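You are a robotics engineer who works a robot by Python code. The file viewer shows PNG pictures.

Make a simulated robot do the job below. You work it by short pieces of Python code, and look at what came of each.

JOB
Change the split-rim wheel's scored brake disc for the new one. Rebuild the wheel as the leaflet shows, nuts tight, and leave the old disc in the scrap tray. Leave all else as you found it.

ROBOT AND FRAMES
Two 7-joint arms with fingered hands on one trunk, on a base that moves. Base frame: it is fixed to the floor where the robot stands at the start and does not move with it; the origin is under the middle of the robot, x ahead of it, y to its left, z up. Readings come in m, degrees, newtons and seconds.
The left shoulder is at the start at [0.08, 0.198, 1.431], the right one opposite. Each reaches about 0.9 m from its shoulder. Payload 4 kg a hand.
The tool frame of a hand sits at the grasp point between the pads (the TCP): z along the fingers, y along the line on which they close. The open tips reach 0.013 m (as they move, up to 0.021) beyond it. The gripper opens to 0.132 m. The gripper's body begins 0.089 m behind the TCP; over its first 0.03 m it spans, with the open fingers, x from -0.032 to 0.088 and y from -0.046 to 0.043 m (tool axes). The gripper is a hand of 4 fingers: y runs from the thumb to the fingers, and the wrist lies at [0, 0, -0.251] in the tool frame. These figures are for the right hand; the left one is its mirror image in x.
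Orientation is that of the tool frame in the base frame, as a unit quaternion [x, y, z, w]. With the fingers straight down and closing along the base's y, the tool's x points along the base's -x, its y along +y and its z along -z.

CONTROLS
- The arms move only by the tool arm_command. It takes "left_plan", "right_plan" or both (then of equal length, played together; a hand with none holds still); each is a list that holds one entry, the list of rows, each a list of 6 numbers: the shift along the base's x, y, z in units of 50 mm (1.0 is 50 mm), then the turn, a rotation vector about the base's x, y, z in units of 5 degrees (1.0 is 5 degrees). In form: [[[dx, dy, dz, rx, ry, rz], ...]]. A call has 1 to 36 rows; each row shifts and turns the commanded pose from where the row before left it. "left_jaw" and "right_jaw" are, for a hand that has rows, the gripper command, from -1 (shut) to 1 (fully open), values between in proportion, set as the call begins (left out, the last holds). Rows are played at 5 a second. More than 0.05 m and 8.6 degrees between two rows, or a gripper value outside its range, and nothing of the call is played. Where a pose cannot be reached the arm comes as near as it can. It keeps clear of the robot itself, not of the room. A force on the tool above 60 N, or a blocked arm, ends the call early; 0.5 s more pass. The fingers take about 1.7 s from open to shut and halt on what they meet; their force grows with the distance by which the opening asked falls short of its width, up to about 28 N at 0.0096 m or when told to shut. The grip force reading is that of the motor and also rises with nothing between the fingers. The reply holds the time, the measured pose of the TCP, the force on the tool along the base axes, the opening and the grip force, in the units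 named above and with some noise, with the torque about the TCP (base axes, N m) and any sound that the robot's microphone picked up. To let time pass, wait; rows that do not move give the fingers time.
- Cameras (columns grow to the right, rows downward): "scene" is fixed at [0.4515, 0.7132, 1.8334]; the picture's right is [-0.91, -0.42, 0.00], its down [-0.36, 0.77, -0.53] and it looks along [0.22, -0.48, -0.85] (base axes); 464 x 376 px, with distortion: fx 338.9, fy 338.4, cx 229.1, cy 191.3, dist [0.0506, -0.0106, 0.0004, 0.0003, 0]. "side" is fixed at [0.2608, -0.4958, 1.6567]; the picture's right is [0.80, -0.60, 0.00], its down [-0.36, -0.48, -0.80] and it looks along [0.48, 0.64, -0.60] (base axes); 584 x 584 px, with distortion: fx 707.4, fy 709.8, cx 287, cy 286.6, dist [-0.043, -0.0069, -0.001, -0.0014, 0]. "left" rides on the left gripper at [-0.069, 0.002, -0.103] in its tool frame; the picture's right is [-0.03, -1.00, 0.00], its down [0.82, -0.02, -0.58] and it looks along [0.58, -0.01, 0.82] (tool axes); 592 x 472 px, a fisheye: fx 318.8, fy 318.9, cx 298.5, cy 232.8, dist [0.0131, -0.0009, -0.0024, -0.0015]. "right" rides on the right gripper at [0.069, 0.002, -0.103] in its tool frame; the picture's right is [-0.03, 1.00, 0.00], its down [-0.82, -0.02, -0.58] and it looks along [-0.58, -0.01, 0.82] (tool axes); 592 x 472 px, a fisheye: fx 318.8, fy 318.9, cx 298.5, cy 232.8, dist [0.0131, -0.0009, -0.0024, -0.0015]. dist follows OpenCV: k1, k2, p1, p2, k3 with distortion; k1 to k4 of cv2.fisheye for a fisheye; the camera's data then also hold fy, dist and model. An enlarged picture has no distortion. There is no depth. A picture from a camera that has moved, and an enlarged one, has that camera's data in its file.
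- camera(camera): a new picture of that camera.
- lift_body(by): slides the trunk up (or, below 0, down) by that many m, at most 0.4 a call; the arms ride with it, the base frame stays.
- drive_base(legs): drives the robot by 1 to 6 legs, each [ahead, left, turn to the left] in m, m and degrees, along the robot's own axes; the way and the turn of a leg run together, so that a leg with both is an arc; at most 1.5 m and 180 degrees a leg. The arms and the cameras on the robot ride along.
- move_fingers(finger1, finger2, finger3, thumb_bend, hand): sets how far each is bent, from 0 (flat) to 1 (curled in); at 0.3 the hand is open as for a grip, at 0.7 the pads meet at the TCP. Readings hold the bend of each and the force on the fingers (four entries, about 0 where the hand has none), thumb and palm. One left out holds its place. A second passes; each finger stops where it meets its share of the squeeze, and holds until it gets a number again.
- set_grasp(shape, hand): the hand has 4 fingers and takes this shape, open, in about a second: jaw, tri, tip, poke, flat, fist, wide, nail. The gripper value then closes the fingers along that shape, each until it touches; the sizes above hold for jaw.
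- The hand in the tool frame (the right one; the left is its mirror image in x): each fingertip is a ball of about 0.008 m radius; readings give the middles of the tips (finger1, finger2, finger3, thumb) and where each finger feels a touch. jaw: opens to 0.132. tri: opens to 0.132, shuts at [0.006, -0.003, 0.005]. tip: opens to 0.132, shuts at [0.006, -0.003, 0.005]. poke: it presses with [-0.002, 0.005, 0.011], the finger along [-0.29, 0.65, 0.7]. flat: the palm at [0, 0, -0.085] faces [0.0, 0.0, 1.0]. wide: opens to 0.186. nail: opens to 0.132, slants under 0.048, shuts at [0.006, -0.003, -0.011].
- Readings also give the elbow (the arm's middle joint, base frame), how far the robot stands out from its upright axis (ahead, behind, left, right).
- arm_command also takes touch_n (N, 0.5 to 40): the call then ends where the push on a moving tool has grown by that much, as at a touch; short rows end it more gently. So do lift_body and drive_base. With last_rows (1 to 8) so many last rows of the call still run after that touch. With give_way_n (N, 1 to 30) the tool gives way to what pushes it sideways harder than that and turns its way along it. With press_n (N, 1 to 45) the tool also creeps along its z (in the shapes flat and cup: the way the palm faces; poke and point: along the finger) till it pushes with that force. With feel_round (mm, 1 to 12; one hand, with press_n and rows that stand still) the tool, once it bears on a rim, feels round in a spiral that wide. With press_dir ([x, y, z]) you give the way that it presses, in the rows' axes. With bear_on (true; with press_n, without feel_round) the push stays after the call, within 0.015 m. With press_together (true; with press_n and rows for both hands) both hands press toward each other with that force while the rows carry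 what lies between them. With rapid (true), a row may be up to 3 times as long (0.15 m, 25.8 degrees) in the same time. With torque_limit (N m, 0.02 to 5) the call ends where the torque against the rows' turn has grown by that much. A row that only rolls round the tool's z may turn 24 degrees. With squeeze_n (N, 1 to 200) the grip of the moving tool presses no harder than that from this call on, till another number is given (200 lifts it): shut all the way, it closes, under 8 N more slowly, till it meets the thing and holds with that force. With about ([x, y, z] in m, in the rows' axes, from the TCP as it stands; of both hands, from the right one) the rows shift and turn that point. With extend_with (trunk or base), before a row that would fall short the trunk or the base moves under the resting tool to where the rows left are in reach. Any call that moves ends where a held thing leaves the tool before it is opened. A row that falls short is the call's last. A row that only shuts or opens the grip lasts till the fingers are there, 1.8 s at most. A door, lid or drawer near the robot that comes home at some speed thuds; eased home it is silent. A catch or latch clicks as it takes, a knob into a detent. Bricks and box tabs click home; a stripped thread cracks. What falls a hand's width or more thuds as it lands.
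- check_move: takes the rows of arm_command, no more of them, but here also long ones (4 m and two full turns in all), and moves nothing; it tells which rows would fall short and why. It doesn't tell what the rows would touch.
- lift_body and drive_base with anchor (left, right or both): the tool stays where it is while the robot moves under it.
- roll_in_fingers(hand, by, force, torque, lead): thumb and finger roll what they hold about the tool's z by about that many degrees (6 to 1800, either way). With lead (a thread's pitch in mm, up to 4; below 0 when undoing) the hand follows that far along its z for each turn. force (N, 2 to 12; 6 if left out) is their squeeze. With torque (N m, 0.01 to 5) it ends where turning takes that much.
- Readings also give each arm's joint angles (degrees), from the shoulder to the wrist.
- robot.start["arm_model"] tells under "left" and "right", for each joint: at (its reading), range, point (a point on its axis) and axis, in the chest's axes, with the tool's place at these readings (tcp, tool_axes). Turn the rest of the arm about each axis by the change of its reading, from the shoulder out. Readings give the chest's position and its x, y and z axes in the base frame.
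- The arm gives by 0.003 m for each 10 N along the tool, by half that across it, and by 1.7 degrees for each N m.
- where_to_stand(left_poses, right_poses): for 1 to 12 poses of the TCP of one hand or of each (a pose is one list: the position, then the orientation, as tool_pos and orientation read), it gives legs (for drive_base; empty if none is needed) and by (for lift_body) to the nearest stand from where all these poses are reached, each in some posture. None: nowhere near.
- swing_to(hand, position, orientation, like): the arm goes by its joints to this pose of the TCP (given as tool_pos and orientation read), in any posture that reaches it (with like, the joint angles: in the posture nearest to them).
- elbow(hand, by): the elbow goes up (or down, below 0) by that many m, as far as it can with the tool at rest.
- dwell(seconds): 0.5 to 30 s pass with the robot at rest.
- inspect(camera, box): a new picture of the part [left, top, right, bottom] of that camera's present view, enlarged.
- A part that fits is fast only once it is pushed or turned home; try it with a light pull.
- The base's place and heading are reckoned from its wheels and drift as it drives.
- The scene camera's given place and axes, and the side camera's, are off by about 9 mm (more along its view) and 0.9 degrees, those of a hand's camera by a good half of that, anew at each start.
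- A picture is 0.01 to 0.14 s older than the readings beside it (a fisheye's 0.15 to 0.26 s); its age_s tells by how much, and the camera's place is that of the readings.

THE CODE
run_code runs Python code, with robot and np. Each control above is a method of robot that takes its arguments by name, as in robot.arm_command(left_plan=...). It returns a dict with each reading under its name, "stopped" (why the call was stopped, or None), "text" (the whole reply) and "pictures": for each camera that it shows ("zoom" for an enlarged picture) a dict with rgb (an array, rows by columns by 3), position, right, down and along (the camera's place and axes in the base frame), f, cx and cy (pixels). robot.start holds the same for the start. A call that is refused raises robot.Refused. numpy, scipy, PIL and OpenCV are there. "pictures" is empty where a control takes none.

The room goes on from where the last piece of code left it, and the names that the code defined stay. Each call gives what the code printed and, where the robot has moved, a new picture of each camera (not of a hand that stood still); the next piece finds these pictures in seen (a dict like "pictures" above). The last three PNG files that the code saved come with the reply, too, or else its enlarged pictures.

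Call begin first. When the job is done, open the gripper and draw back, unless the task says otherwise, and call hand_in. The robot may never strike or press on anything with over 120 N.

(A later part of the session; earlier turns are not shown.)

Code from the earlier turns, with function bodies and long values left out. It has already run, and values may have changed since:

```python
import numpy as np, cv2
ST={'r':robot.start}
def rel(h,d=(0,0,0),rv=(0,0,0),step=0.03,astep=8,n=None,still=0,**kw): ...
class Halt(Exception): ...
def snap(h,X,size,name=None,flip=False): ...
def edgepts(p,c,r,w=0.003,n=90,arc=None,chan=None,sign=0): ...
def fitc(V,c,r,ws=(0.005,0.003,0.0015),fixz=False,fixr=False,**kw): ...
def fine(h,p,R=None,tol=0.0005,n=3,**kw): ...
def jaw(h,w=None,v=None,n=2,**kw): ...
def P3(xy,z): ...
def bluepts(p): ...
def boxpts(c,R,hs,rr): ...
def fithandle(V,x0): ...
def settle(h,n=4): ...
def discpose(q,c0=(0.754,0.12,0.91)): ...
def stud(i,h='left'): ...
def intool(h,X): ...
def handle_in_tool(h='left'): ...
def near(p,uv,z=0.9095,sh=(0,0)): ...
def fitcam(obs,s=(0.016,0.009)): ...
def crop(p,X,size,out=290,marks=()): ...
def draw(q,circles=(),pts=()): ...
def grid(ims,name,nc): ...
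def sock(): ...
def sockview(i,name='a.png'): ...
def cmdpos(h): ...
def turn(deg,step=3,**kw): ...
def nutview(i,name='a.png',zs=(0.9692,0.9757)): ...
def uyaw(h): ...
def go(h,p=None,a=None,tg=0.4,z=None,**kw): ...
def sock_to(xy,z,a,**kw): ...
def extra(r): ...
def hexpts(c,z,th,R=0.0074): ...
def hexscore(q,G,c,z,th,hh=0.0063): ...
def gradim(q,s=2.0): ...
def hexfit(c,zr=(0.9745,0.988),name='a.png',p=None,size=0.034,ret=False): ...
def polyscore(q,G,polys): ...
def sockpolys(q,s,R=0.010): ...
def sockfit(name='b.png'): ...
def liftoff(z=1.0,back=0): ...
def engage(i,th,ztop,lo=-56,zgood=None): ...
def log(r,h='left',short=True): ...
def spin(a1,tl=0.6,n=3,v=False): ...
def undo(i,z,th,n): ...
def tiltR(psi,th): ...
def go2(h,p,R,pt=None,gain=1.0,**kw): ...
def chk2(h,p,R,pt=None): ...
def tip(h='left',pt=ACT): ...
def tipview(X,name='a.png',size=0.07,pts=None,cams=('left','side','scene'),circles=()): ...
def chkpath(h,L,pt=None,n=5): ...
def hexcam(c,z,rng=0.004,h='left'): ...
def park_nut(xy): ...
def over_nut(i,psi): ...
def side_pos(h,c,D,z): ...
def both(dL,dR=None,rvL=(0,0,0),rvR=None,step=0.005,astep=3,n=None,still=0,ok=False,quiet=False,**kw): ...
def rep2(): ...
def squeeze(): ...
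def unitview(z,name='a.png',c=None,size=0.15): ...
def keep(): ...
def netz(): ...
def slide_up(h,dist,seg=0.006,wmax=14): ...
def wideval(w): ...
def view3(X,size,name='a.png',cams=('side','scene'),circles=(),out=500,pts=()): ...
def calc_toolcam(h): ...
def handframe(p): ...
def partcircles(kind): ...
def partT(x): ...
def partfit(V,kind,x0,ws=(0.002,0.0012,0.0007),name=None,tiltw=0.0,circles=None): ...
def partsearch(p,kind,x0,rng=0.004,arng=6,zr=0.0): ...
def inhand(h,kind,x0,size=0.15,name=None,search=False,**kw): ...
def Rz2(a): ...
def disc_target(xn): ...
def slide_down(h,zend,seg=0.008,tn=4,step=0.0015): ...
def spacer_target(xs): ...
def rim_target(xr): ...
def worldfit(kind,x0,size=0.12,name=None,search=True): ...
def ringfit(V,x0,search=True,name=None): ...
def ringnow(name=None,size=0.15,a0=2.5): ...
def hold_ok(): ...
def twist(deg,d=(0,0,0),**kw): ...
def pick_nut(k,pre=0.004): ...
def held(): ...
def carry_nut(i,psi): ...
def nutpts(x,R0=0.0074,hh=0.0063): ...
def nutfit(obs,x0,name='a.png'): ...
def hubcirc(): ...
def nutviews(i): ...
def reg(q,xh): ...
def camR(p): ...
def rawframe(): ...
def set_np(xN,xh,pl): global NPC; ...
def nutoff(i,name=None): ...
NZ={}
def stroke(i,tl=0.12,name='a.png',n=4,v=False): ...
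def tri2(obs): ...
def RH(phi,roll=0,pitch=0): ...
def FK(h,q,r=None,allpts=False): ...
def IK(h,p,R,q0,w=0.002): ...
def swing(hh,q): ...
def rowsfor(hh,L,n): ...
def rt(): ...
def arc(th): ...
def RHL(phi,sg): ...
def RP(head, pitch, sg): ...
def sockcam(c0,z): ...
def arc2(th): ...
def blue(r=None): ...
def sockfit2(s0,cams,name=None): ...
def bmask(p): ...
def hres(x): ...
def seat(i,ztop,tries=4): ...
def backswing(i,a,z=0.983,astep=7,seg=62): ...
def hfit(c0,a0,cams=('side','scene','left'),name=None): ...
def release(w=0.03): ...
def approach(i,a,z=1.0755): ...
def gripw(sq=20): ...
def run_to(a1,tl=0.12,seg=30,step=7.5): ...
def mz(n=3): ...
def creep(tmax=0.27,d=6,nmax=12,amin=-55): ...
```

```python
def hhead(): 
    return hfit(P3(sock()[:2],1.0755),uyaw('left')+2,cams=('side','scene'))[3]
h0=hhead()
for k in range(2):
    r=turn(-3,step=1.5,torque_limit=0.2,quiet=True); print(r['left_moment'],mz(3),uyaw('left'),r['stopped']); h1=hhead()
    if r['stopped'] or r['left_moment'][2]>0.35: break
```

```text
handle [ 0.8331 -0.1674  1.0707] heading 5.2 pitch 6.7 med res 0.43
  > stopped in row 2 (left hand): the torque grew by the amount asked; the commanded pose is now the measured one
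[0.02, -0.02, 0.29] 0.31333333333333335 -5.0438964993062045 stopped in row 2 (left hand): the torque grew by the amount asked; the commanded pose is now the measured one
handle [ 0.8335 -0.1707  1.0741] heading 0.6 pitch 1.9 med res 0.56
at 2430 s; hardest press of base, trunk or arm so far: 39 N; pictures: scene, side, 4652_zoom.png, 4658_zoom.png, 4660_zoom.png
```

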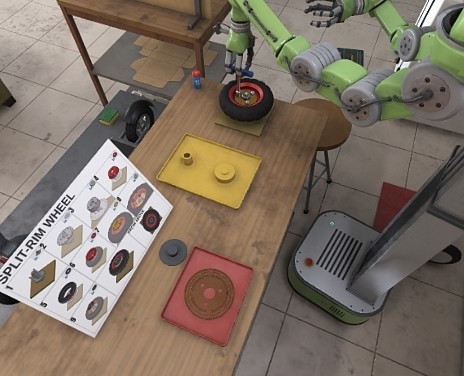

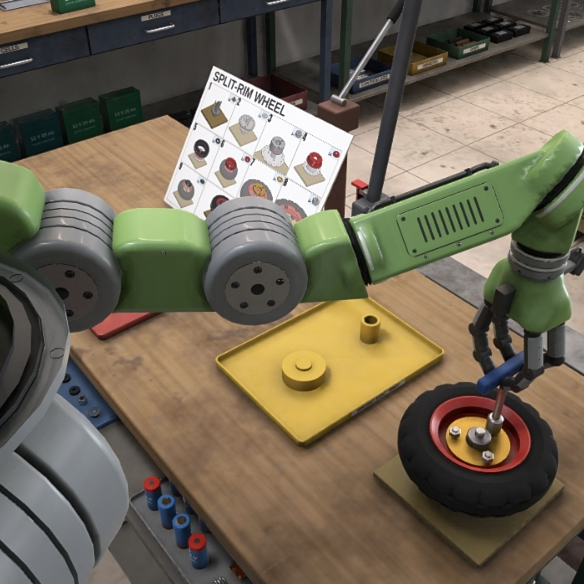

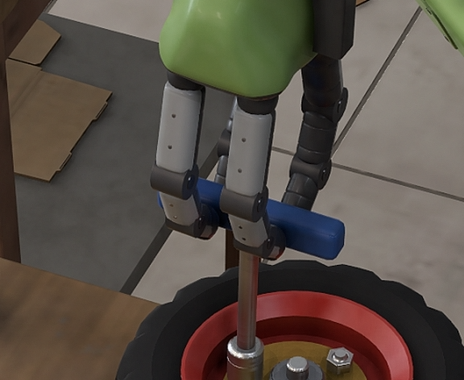

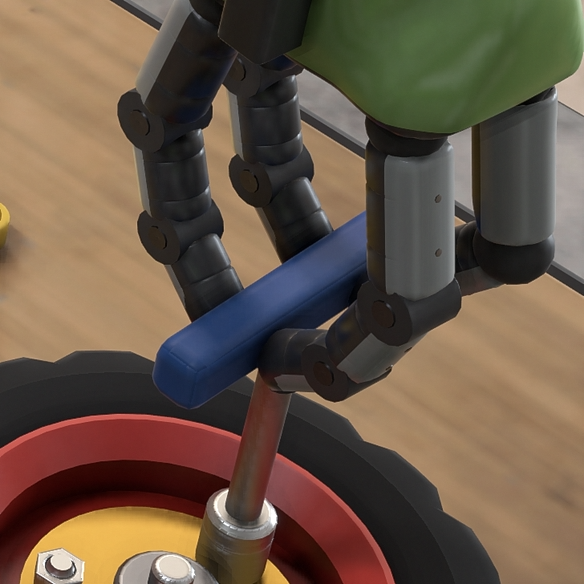

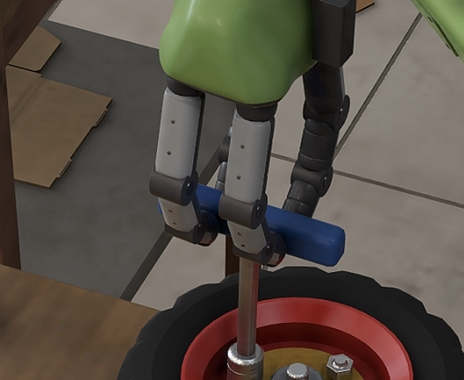

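```python
r=turn(6,step=2,quiet=True); print(mz(2)); a=uyaw('left'); release(); t=approach(0,a+180,z=1.0762)
gripw(16)
r=rel('left',(0,0,0.012),step=0.002); print(blue(r))
r=go('left',None,None,z=1.003+0.107,step=0.005,still=2); print(blue(r))
s=sockfit(None)
NZ[0]=hexfit(stud(0),zr=(0.972,0.98),name='a.png')
```

```text
0.005
handle [ 0.8355 -0.1705  1.0746] heading 183.8 pitch -0.9 med res 0.33
in tool [0.88 0.34 4.34 1.34 0.58 0.56] (100, 312, 304.8)
gripped 0.0114 [14.3, 14.3, 13.9, 0.0, 14.8, 0.1] (100, 313, 305.3) [-0.2, -0.3, 0.3]
l p [ 0.8369 -0.1702  1.0896] yaw -176.0 tilt [ 0.  -0.1] F [-0.6, 0.6, -1.2] M [-0.01, -0.02, 0.02] gap 0.0114 grip 16.2 
(100, 313, 305.3)
l p [ 0.8362 -0.1699  1.1096] yaw -176.0 tilt [ 0.  -0.1] F [-0.6, 0.1, -1.0] M [-0.03, -0.03, -0.05] gap 0.0114 grip 15.5 
(100, 313, 305.2)
socket seen [ 0.8356 -0.1698  1.0044] minus reading mm [-0.6  0.3  1.3] in tool [ -0.6  -0.3 105.2]
nut top z 0.9751 corner angle 35 score 13.2 lat 0.0
at 2450 s; hardest press of base, trunk or arm so far: 39 N; pictures: scene, left, side, a.png
```

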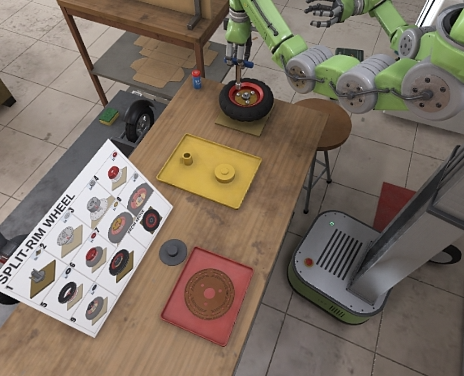

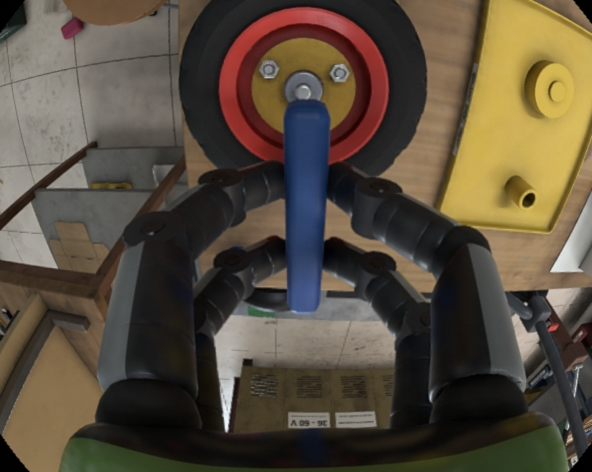

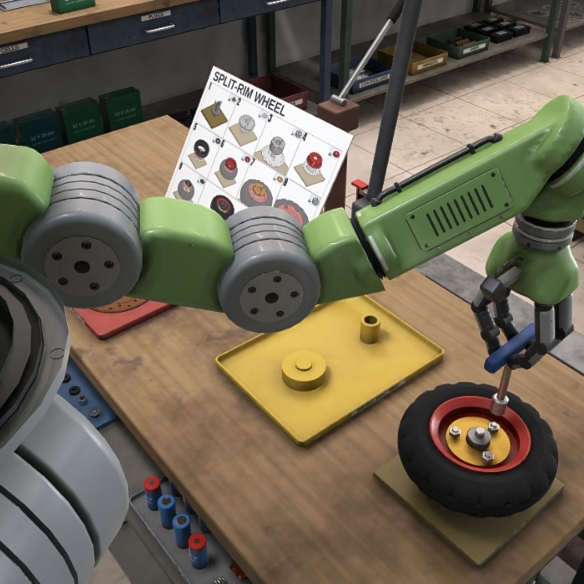

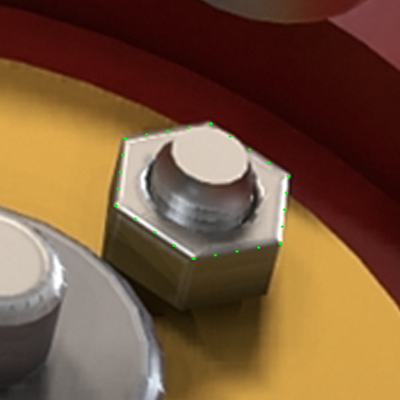

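```python
SOCK=np.array([0.0,0.0,0.1055])
def to_nut(i,a,ztop):
    sock_to(stud(i),1.003,a,step=0.005,astep=4,still=1,quiet=True)
    r=sock_to(stud(i),0.985,a,step=0.004,still=2,quiet=True); b=blue(r); print(b)
    if b[1]<307: raise Halt('slip')
    e=stud(i)-sockfit(None)[:2]; rel('left',(e[0]*0.8,e[1]*0.8,-0.005),n=3,still=2,quiet=True)
    return seat(i,ztop,4)
ok=to_nut(1,189,0.9766)
if ok:
    rel('left',(0,0,0.0012),quiet=True); print(run_to(-54,tl=0.14,seg=41)); print(blue())
```

```text
(100, 312, 305.3)
socket seen [ 0.7876 -0.1454  0.9846] minus reading mm [0.6 0.3 0.1] in tool [  0.6  -0.2 105.4]
socket seen [ 0.7892 -0.1461  0.9815] minus reading mm [-0.7  0.  -0.9] in tool [ -0.7  -0.1 106.4]
try 0 down to 0.9696 yaw 189 [-0.4 -0.6] [0.0, 0.6, 0.9]
   yaw 148 z 0.9716 F [-0.3, -0.1, -1.0] M [-0.07, -0.03, 0.01] 
   yaw 107 z 0.9707 F [0.4, -0.3, -0.7] M [-0.03, -0.03, -0.01] 
   yaw 66 z 0.9708 F [1.5, -0.3, -1.6] M [-0.08, 0.01, -0.01] 
   yaw 25 z 0.9709 F [0.1, -0.5, -0.9] M [-0.01, -0.06, 0.02] 
   yaw -16 z 0.9708 F [0.0, -0.3, -2.2] M [0.01, -0.01, -0.01] 
   yaw -54 z 0.9707 F [0.8, 0.0, -3.1] M [-0.06, -0.09, -0.02] 
False
(98, 313, 304.7)
at 2470 s; hardest press of base, trunk or arm so far: 39 N; pictures: scene, left, side, 4729_zoom.png, 4733_zoom.png, 4735_zoom.png
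```

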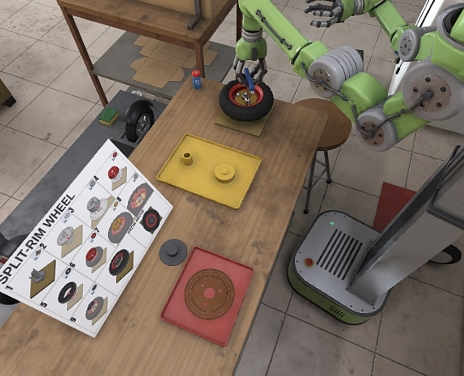

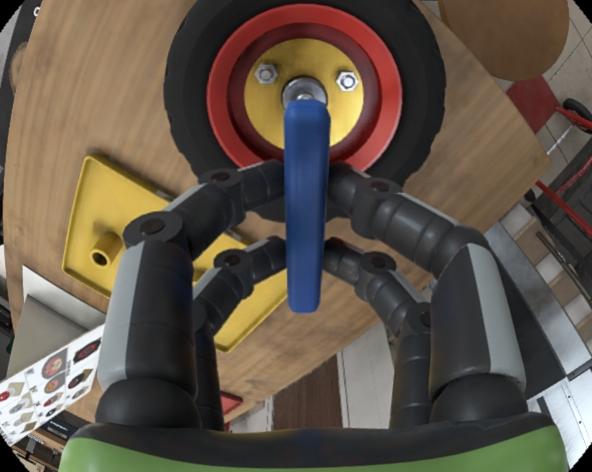

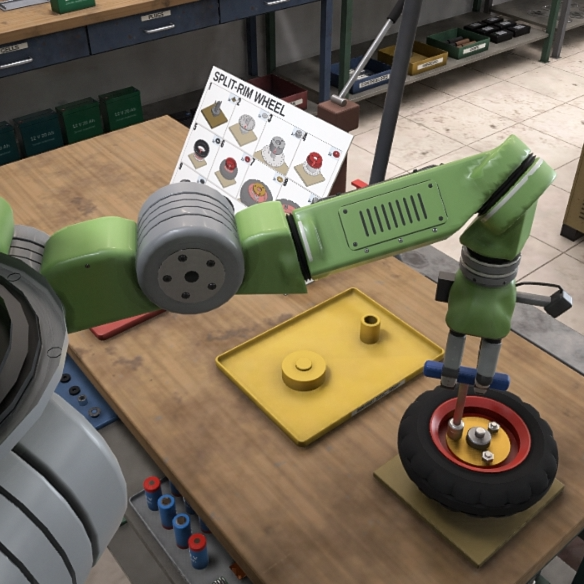

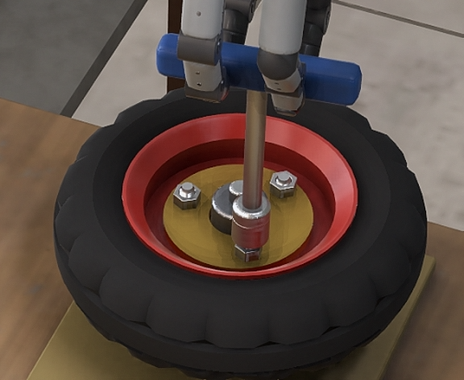

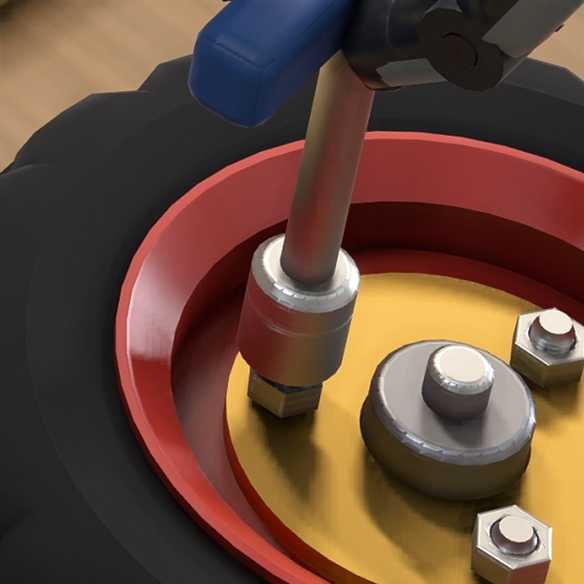

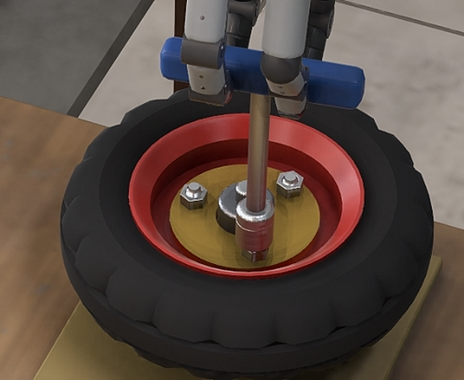

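```python
def stand():
    r=rel('left',(0,0,-0.003),step=0.001,touch_n=2.5,quiet=True); print('stand z %.4f'%sock()[2],r['left_wrist_force'])
def regrip(i,sq=22,da=180):
    stand(); a=uyaw('left'); release(); t=approach(i,a+da,z=1.0765); gripw(sq); rel('left',(0,0,0.0008),quiet=True)
turn(2,step=2,quiet=True)
regrip(1)
print(run_to(-54,tl=0.16,seg=23,step=6)); print(blue())
```

```text
stand z 0.9700 [-1.0, -0.9, 0.9]
handle [ 0.7895 -0.1468  1.0752] heading 128.6 pitch -0.0 med res 0.23
in tool [ 1.16  1.56  3.49  0.07 -0.91  0.6 ] (105, 313, 305.3)
gripped 0.0132 [18.2, 19.6, 18.8, 0.0, 19.0, 0.0] (105, 314, 307.0) [0.1, -0.3, 0.9]
   yaw 106 z 0.9713 F [0.1, -0.1, 0.2] M [0.04, -0.01, 0.0] 
   yaw 83 z 0.9711 F [0.5, -1.4, -0.5] M [0.03, -0.07, 0.04] 
   yaw 59 z 0.9715 F [-0.3, 0.2, 0.6] M [-0.04, 0.0, 0.01] 
   yaw 37 z 0.9715 F [0.2, -0.7, 0.2] M [-0.04, 0.0, 0.01] 
   yaw 14 z 0.9729 F [0.6, -0.6, -0.1] M [-0.01, -0.04, -0.01] 
   yaw -10 z 0.9731 F [0.6, -0.9, -0.3] M [-0.03, -0.07, 0.02] 
   yaw -32 z 0.9732 F [0.2, -0.7, 0.2] M [-0.08, -0.08, -0.01] 
   yaw -54 z 0.9732 F [0.2, -1.4, 1.9] M [-0.09, -0.09, 0.0] 
False
(103, 313, 304.6)
at 2496 s; hardest press of base, trunk or arm so far: 39 N; pictures: scene, right, side, 4765_zoom.png, 4767_zoom.png, 4780_zoom.png
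```

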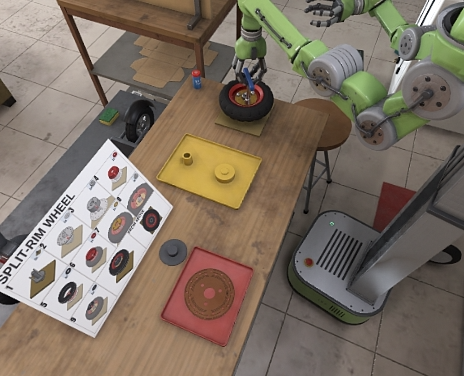

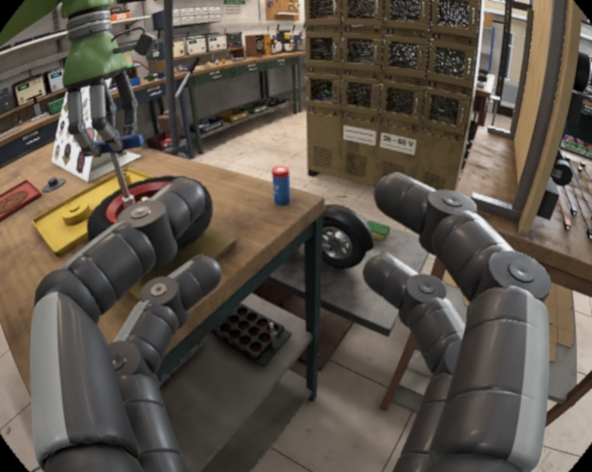

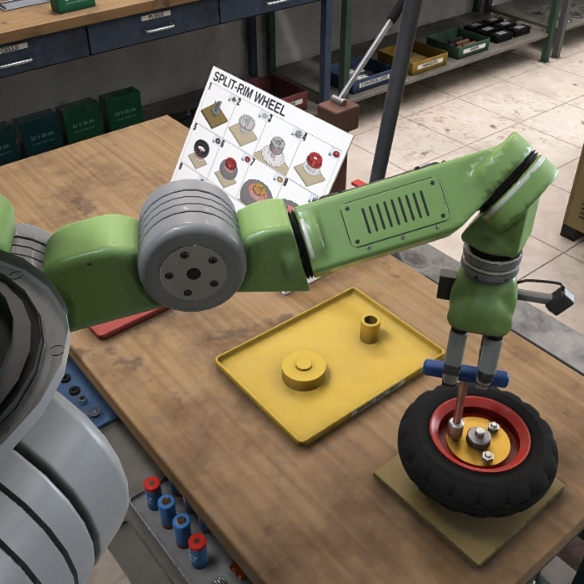

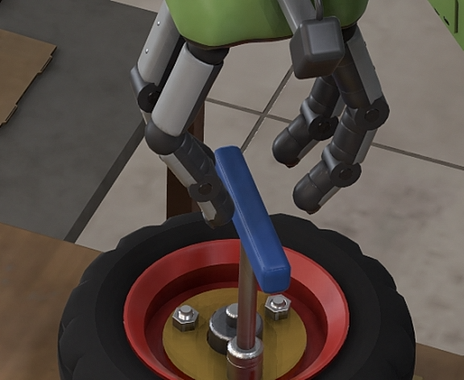

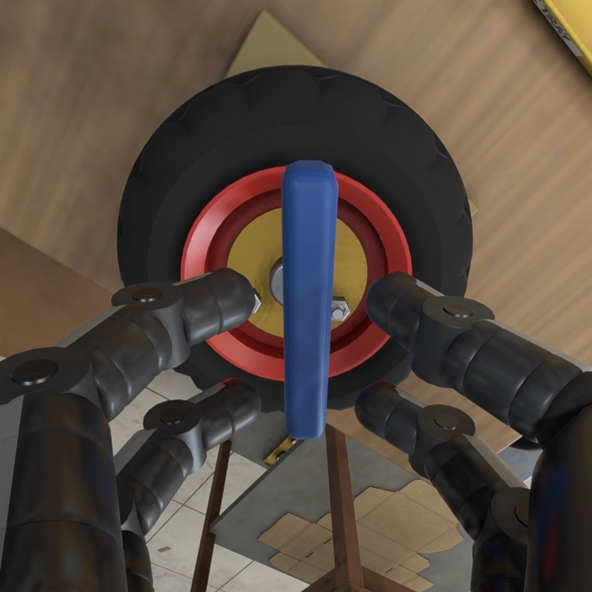

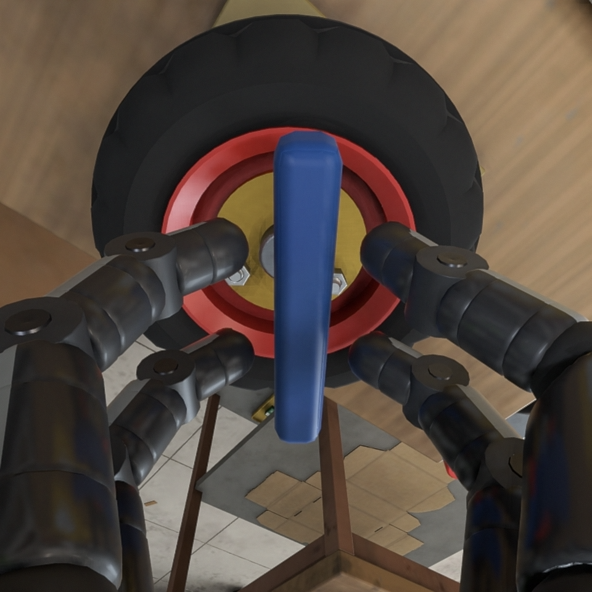

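```python
turn(2,step=2,quiet=True)
regrip(1)
print(run_to(-54,tl=0.16,seg=23,step=6)); print(blue()); s=sockfit('b.png')
```

```text
stand z 0.9706 [0.3, -0.6, 1.0]
handle [ 0.7896 -0.1466  1.0752] heading 129.3 pitch 0.3 med res 0.19
in tool [ 2.19 -0.49  2.34  0.14 -0.54  0.71] (102, 313, 304.5)
gripped 0.0122 [18.1, 19.7, 19.1, 0.0, 18.6, 0.0] (102, 314, 306.6) [0.6, -0.3, -0.3]
   yaw 106 z 0.9721 F [-0.1, -0.7, -0.5] M [-0.07, -0.01, 0.07] 
   yaw 83 z 0.9720 F [-0.6, -1.2, 0.5] M [-0.06, 0.04, 0.1] 
   yaw 60 z 0.9712 F [-0.2, -0.3, 0.2] M [-0.07, 0.04, 0.11] 
   yaw 37 z 0.9712 F [-1.2, -0.5, 0.2] M [-0.09, 0.06, 0.14] 
   yaw 14 z 0.9711 F [-2.5, -1.3, -0.1] M [-0.1, 0.12, 0.15] 
   yaw -9 z 0.9711 F [-1.7, -0.6, 1.2] M [-0.04, 0.11, 0.17] 
None
True
(101, 316, 304.8)
socket seen [ 0.7887 -0.1467  0.9711] minus reading mm [-0.3  0.   0. ] in tool [  0.3  -0.  105.5]
at 2519 s; hardest press of base, trunk or arm so far: 39 N; pictures: scene, right, left, side, b.png
```

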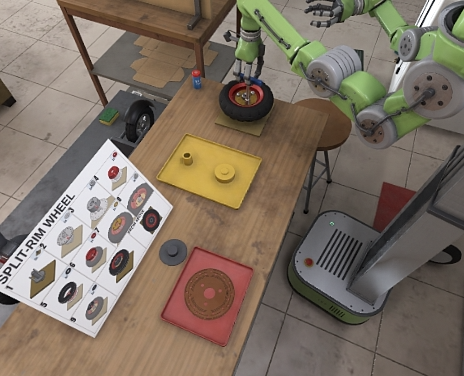

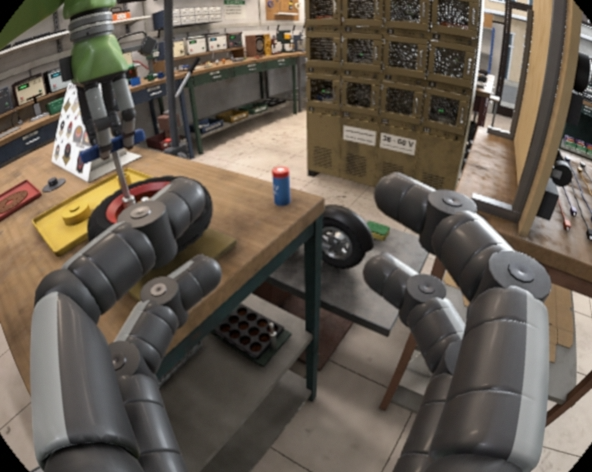

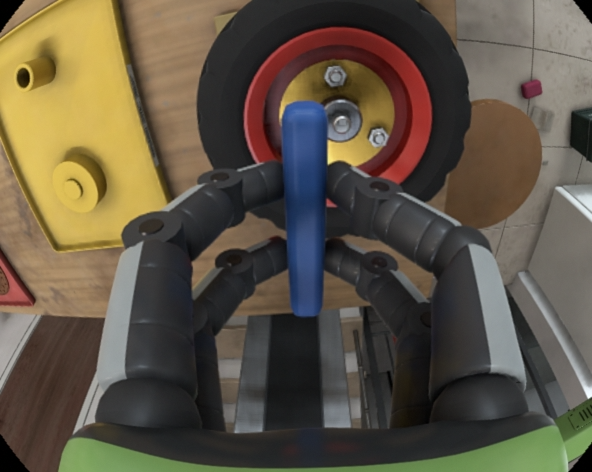

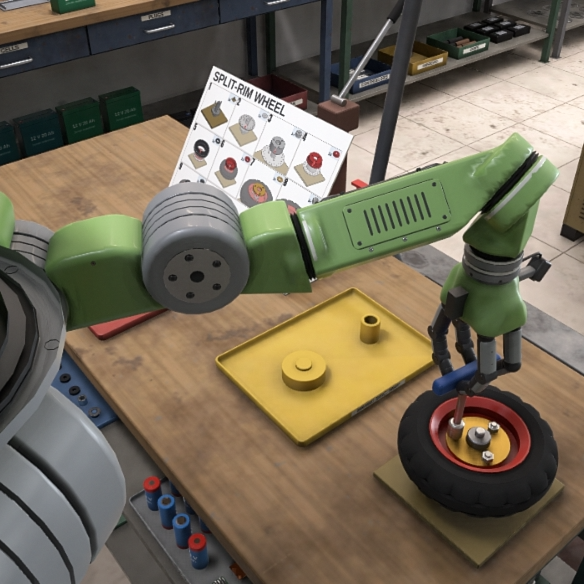

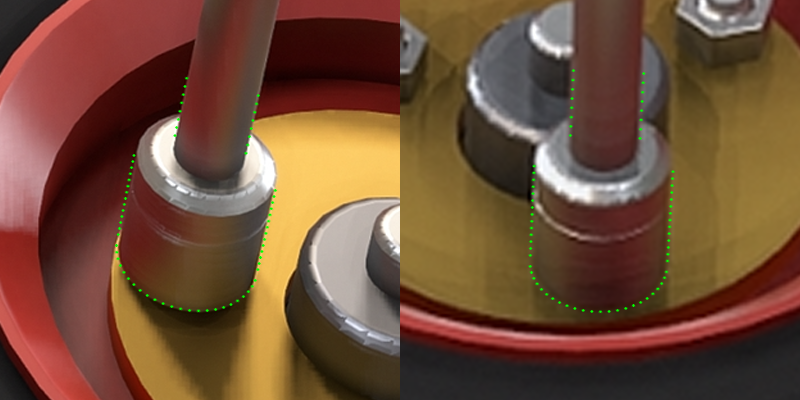

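```python
print(creep(0.29,5,9)); print(blue(), handle_in_tool().round(1))
```

```text
yaw -13.4 Mz 0.202 F [-1.5, -0.1, -0.1]  
  yaw -18.5 Mz 0.217 F [-1.3, -0.6, 1.0]  
  yaw -23.5 Mz 0.210 F [-2.2, -0.6, 0.0]  
  yaw -28.4 Mz 0.240 F [-2.6, -0.2, 0.2]  
  yaw -33.5 Mz 0.247 F [-2.5, 1.6, 0.6]  
  yaw -38.4 Mz 0.258 F [-2.3, 0.7, -0.3]  
  yaw -43.4 Mz 0.275 F [-2.4, -0.3, 0.0]  
  yaw -48.4 Mz 0.278 F [-2.6, -0.8, -0.1]  
  yaw -53.4 Mz 0.293 F [-2.6, 0.4, 0.3]  
True
(100, 315, 303.9) [ 0.8 -0.5  0.9 -2.8  0.2  0.6]
at 2542 s; hardest press of base, trunk or arm so far: 39 N; pictures: scene, left, side, 4884_zoom.png
```

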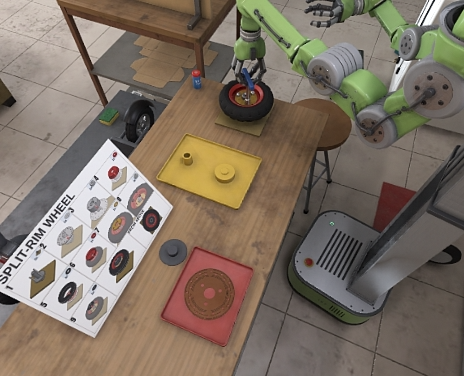

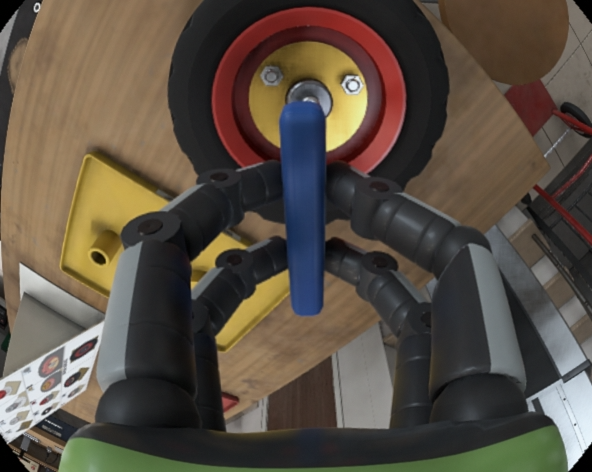

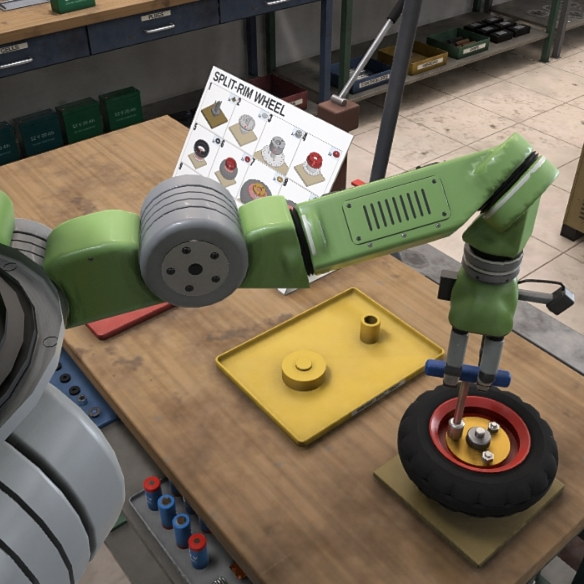

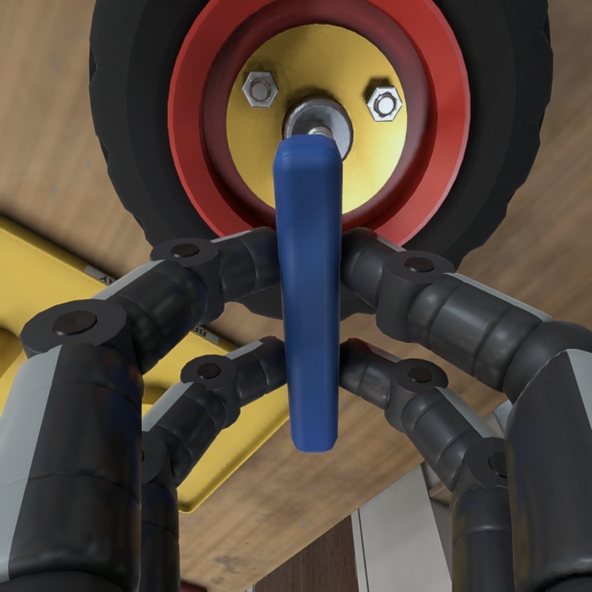

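```python
def off_nut(i,da=180):
    r=turn(6,step=2,quiet=True); print('unloaded',mz(1))
    if da: regrip(i,16,da)
    else: jaw('left',v=-1,n=2,squeeze_n=16,quiet=True)
    r=rel('left',(0,0,0.012),step=0.002,quiet=True); print(blue(r),r['left_wrist_force'])
    r=go('left',None,None,z=1.003+SOCK[2],step=0.005,still=2,quiet=True); print(blue(r),uyaw('left'))
    s=sockfit(None); ims=[]
    for j in range(3):
        NZ[j]=hexfit(stud(j),zr=(0.972,0.98),name=None); ims.append(ST['im'])
    grid(ims,'a.png',3)
off_nut(1)
```

```text
unloaded -0.03
stand z 0.9678 [-0.7, 0.4, -0.6]
handle [ 0.7888 -0.1464  1.0748] heading 132.8 pitch 0.6 med res 0.17
in tool [1.04 0.31 3.79 0.66 1.01 0.85] (100, 312, 304.0)
gripped 0.0112 [15.0, 14.0, 12.9, 0.0, 15.7, 0.1] (101, 314, 307.1) [-1.1, -0.1, 0.3]
(102, 314, 306.9) [0.0, -0.4, -1.1]
(102, 314, 307.0) 133.0759212265634
socket seen [ 0.7894 -0.1473  1.0022] minus reading mm [ 0.7  0.  -1. ] in tool [  0.5  -0.5 106.5]
nut top z 0.9751 corner angle 35 score 13.1 lat 0.0
nut top z 0.9747 corner angle 46 score 12.4 lat 0.1
nut top z 0.9770 corner angle 38 score 12.5 lat 0.4
at 2562 s; hardest press of base, trunk or arm so far: 39 N; pictures: scene, left, side, a.png
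```

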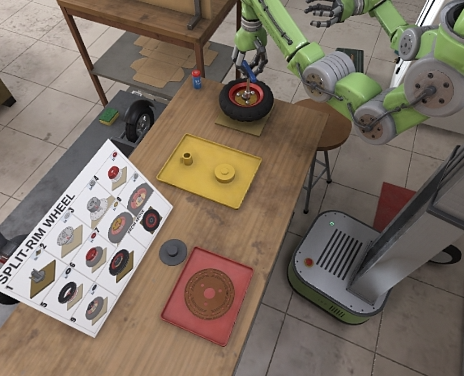

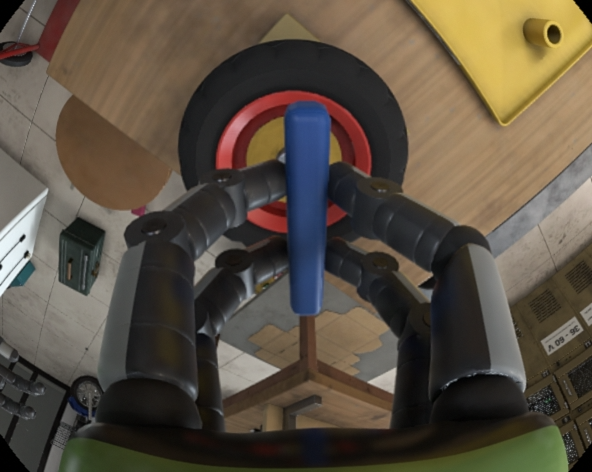

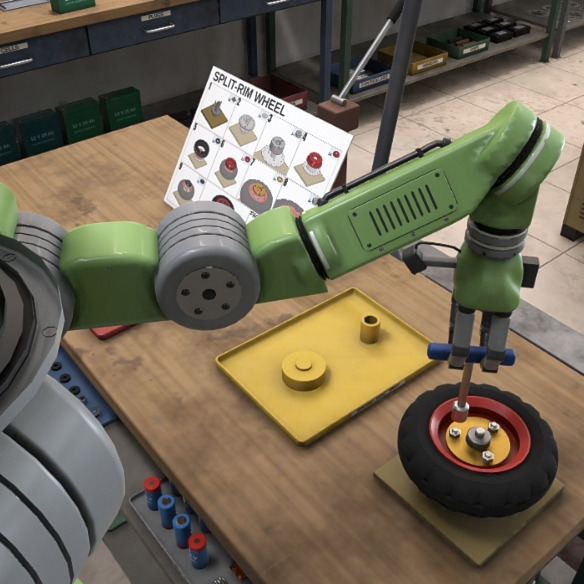

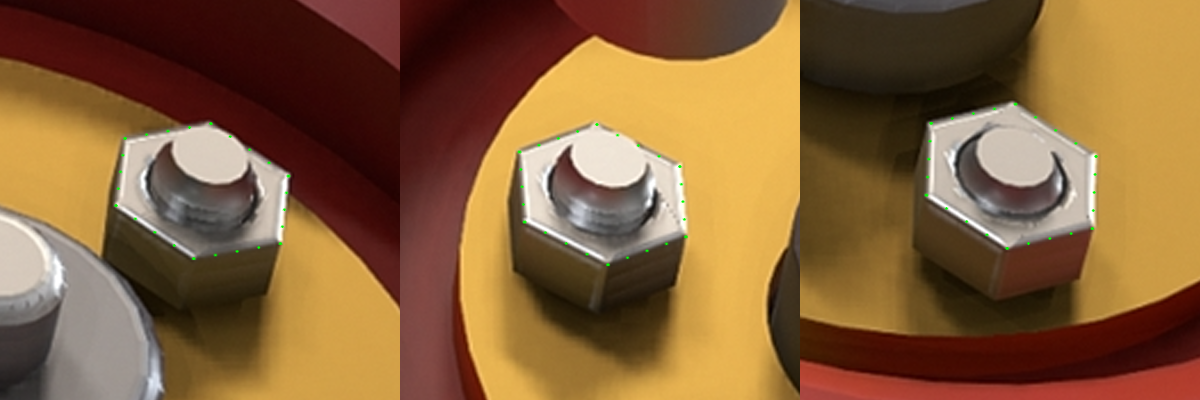

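```python
SOCK=np.array([0.0,0.0,0.1062])
ok=to_nut(2,128.5,0.9770)
if ok:
    rel('left',(0,0,0.0012),quiet=True); st=run_to(-54,tl=0.14,seg=46); print(st,blue())
    if not st:
        turn(2,step=2,quiet=True); regrip(2,20); st=run_to(-54,tl=0.14,seg=31); print(st,blue())
```

```text
(102, 314, 307.0)
socket seen [ 0.7913 -0.1995  0.9852] minus reading mm [ 0.  -1.  -0.3] in tool [  0.8   0.6 106.5]
socket seen [ 0.7899 -0.1987  0.9815] minus reading mm [ 0.  -1.4  0. ] in tool [  1.1   0.9 106.2]
try 0 down to 0.9704 yaw 129 [0.7 0.1] [0.3, 0.0, 0.2]
   yaw 82 z 0.9699 F [0.1, 0.1, 0.1] M [0.0, -0.06, 0.02] 
   yaw 36 z 0.9704 F [0.5, 0.3, -1.7] M [-0.03, 0.0, 0.05] 
   yaw -10 z 0.9704 F [1.5, 0.6, -0.7] M [-0.06, -0.1, 0.01] 
   yaw -54 z 0.9713 F [0.4, -1.2, -0.5] M [-0.09, -0.06, 0.01] 
False (101, 312, 305.4)
stand z 0.9689 [0.4, -1.0, 0.1]
handle [ 0.7908 -0.1984  1.075 ] heading 129.5 pitch 0.7 med res 0.20
in tool [-1.59  2.03  3.16 -0.24 -1.1   0.54] (102, 313, 304.4)
gripped 0.011 [17.7, 17.8, 17.2, 0.1, 18.2, 0.0] (102, 314, 304.2) [0.5, 0.0, 0.4]
   yaw 99 z 0.9724 F [1.4, 0.0, -0.6] M [0.05, -0.03, -0.02] 
   yaw 67 z 0.9716 F [0.7, -0.2, 0.2] M [-0.05, 0.0, 0.01] 
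   yaw 36 z 0.9719 F [0.7, 0.7, -2.5] M [-0.08, -0.08, 0.01] 
   yaw 5 z 0.9720 F [0.1, -1.3, -0.9] M [-0.08, -0.03, 0.03] 
   yaw -26 z 0.9716 F [0.6, -0.8, -1.1] M [-0.05, -0.01, 0.04] 
   yaw -54 z 0.9714 F [-0.5, -1.2, -1.1] M [-0.1, 0.01, 0.02] 
False (101, 313, 303.0)
at 2605 s; hardest press of base, trunk or arm so far: 39 N; pictures: scene, left, side, 4991_zoom.png, 4993_zoom.png, 5006_zoom.png
```

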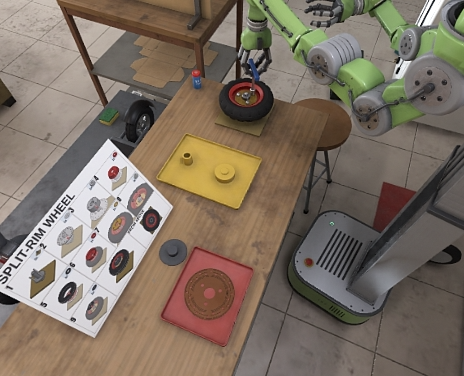

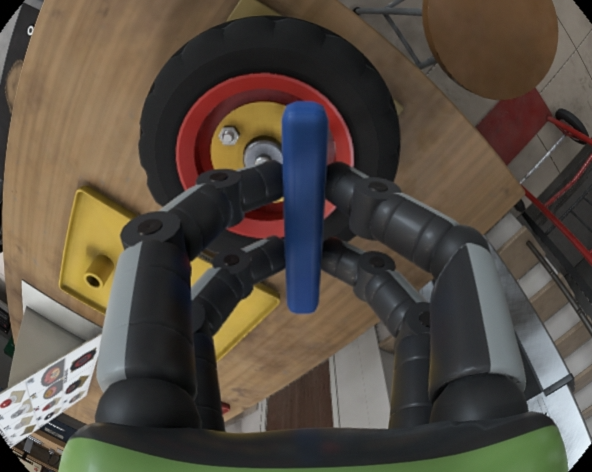

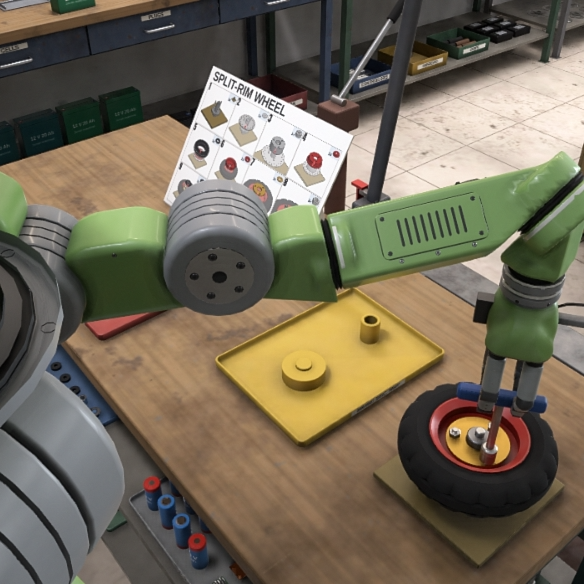

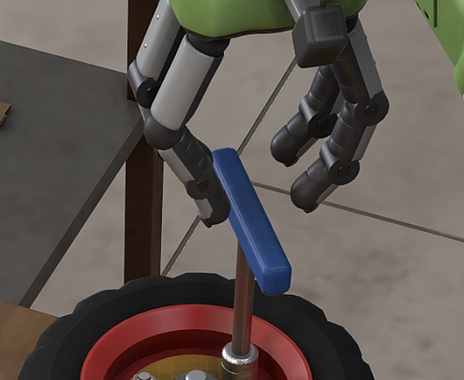

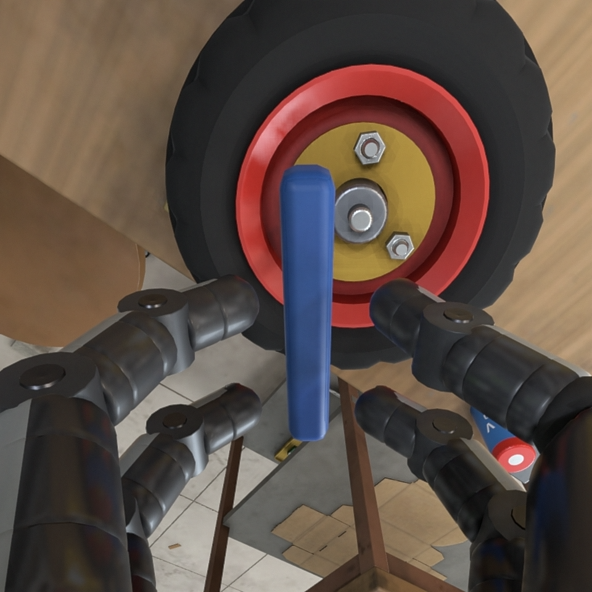

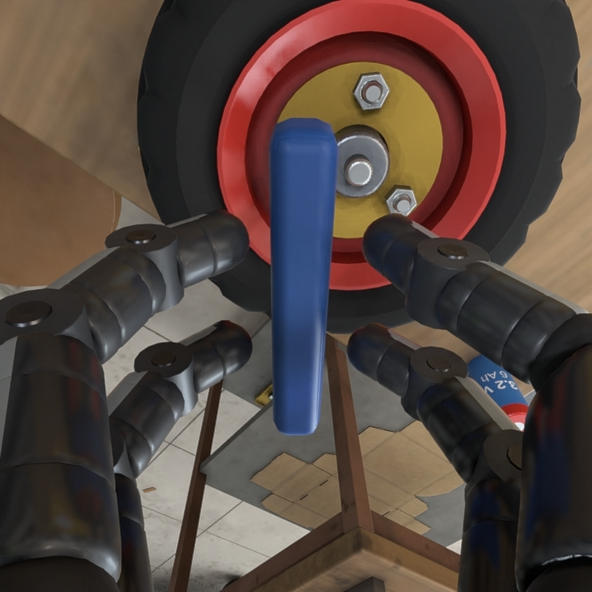

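```python
turn(2,step=2,quiet=True); regrip(2,22); st=run_to(-54,tl=0.16,seg=23,step=6); print(st,blue())
```

```text
stand z 0.9697 [0.0, -0.7, 0.9]
handle [ 0.7906 -0.1983  1.075 ] heading 128.8 pitch 0.6 med res 0.37
in tool [-0.05 -0.51  1.17  0.41 -0.56  0.53] (102, 313, 306.1)
gripped 0.0123 [19.0, 20.2, 19.8, 0.1, 19.3, 0.0] (103, 314, 305.6) [0.6, -0.6, 0.7]
   yaw 106 z 0.9706 F [-0.3, -0.3, -0.7] M [-0.05, 0.0, -0.01] 
   yaw 83 z 0.9704 F [0.1, -1.0, 0.7] M [-0.03, 0.02, 0.02] 
   yaw 60 z 0.9707 F [-0.4, -0.5, -0.1] M [-0.03, -0.02, 0.03] 
   yaw 37 z 0.9697 F [1.3, -0.4, -0.6] M [0.04, 0.0, -0.01] 
   yaw 14 z 0.9707 F [0.8, -0.4, 0.8] M [0.02, -0.06, 0.01] 
   yaw -9 z 0.9708 F [1.6, -0.6, -1.3] M [-0.01, 0.0, 0.05] 
   yaw -32 z 0.9707 F [-0.2, 0.1, -2.2] M [0.01, -0.02, 0.11] 
   yaw -54 z 0.9706 F [0.8, 0.6, -1.2] M [0.0, -0.03, 0.19] 
None
True (101, 313, 303.9)
at 2631 s; hardest press of base, trunk or arm so far: 39 N; pictures: scene, side, 5037_zoom.png, 5039_zoom.png, 5052_zoom.png
```

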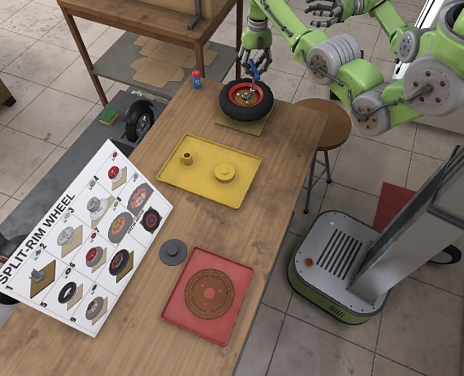

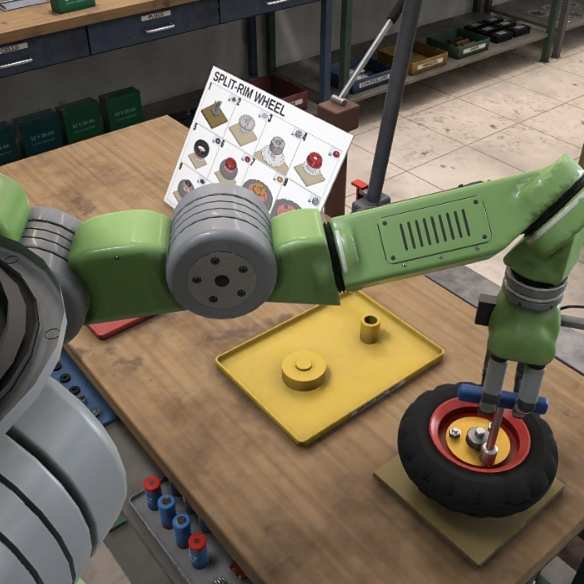

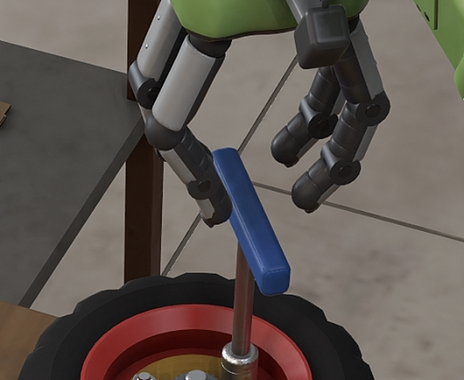

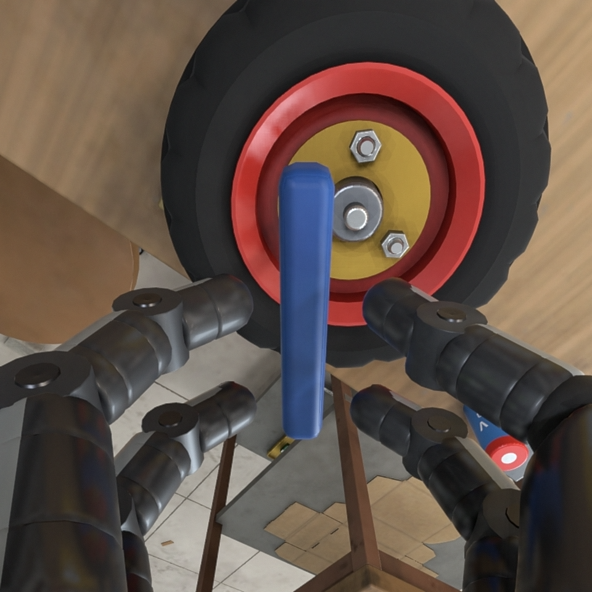

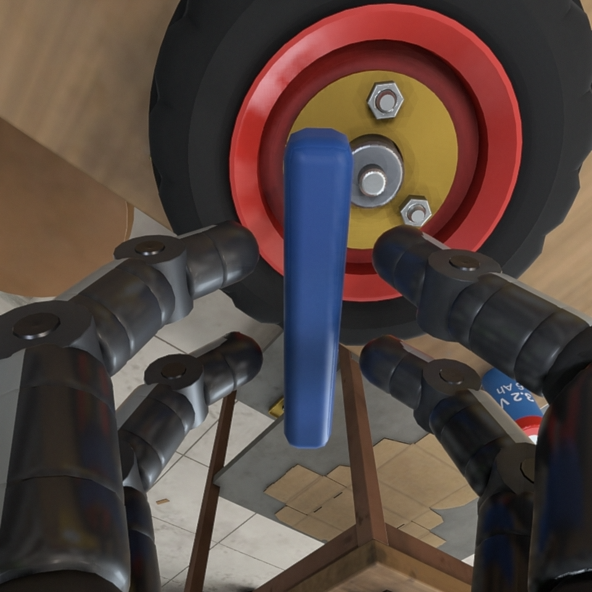

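```python
turn(4,step=2,quiet=True); regrip(2,22); print(creep(0.29,6,14)); print(blue(), handle_in_tool().round(1))
```

```text
stand z 0.9693 [0.4, -0.1, 0.4]
handle [ 0.7905 -0.1985  1.075 ] heading 131.2 pitch 0.5 med res 0.33
in tool [-1.6   0.14  0.9   0.25 -0.72  0.62] (101, 312, 304.1)
gripped 0.0139 [19.5, 18.9, 18.9, 0.0, 19.3, 0.0] (102, 314, 306.1) [0.1, -0.8, 0.1]
  yaw 125.4 Mz 0.150 F [-1.0, 0.9, 0.2]  
  yaw 119.3 Mz 0.140 F [-1.1, -1.0, -1.8]  
  yaw 113.7 Mz 0.182 F [0.0, -0.1, -1.2]  
  yaw 107.7 Mz 0.198 F [0.5, -0.6, -1.7]  
  yaw 101.8 Mz 0.217 F [-0.5, 0.6, -0.2]  
  yaw 95.8 Mz 0.218 F [1.4, -1.3, 0.2]  
  yaw 89.7 Mz 0.220 F [0.3, -0.8, -1.3]  
  yaw 83.9 Mz 0.260 F [0.4, 0.1, -1.2]  
  yaw 78.0 Mz 0.265 F [0.3, -1.2, -0.1]  
  yaw 71.8 Mz 0.305 F [1.6, -0.1, 0.2]  
True
(100, 314, 305.3) [-2.   1.4 -6.9 -1.  -7.6  3.8]
at 2674 s; hardest press of base, trunk or arm so far: 39 N; pictures: scene, left, side, 5087_zoom.png, 5100_zoom.png, 5148_zoom.png
```

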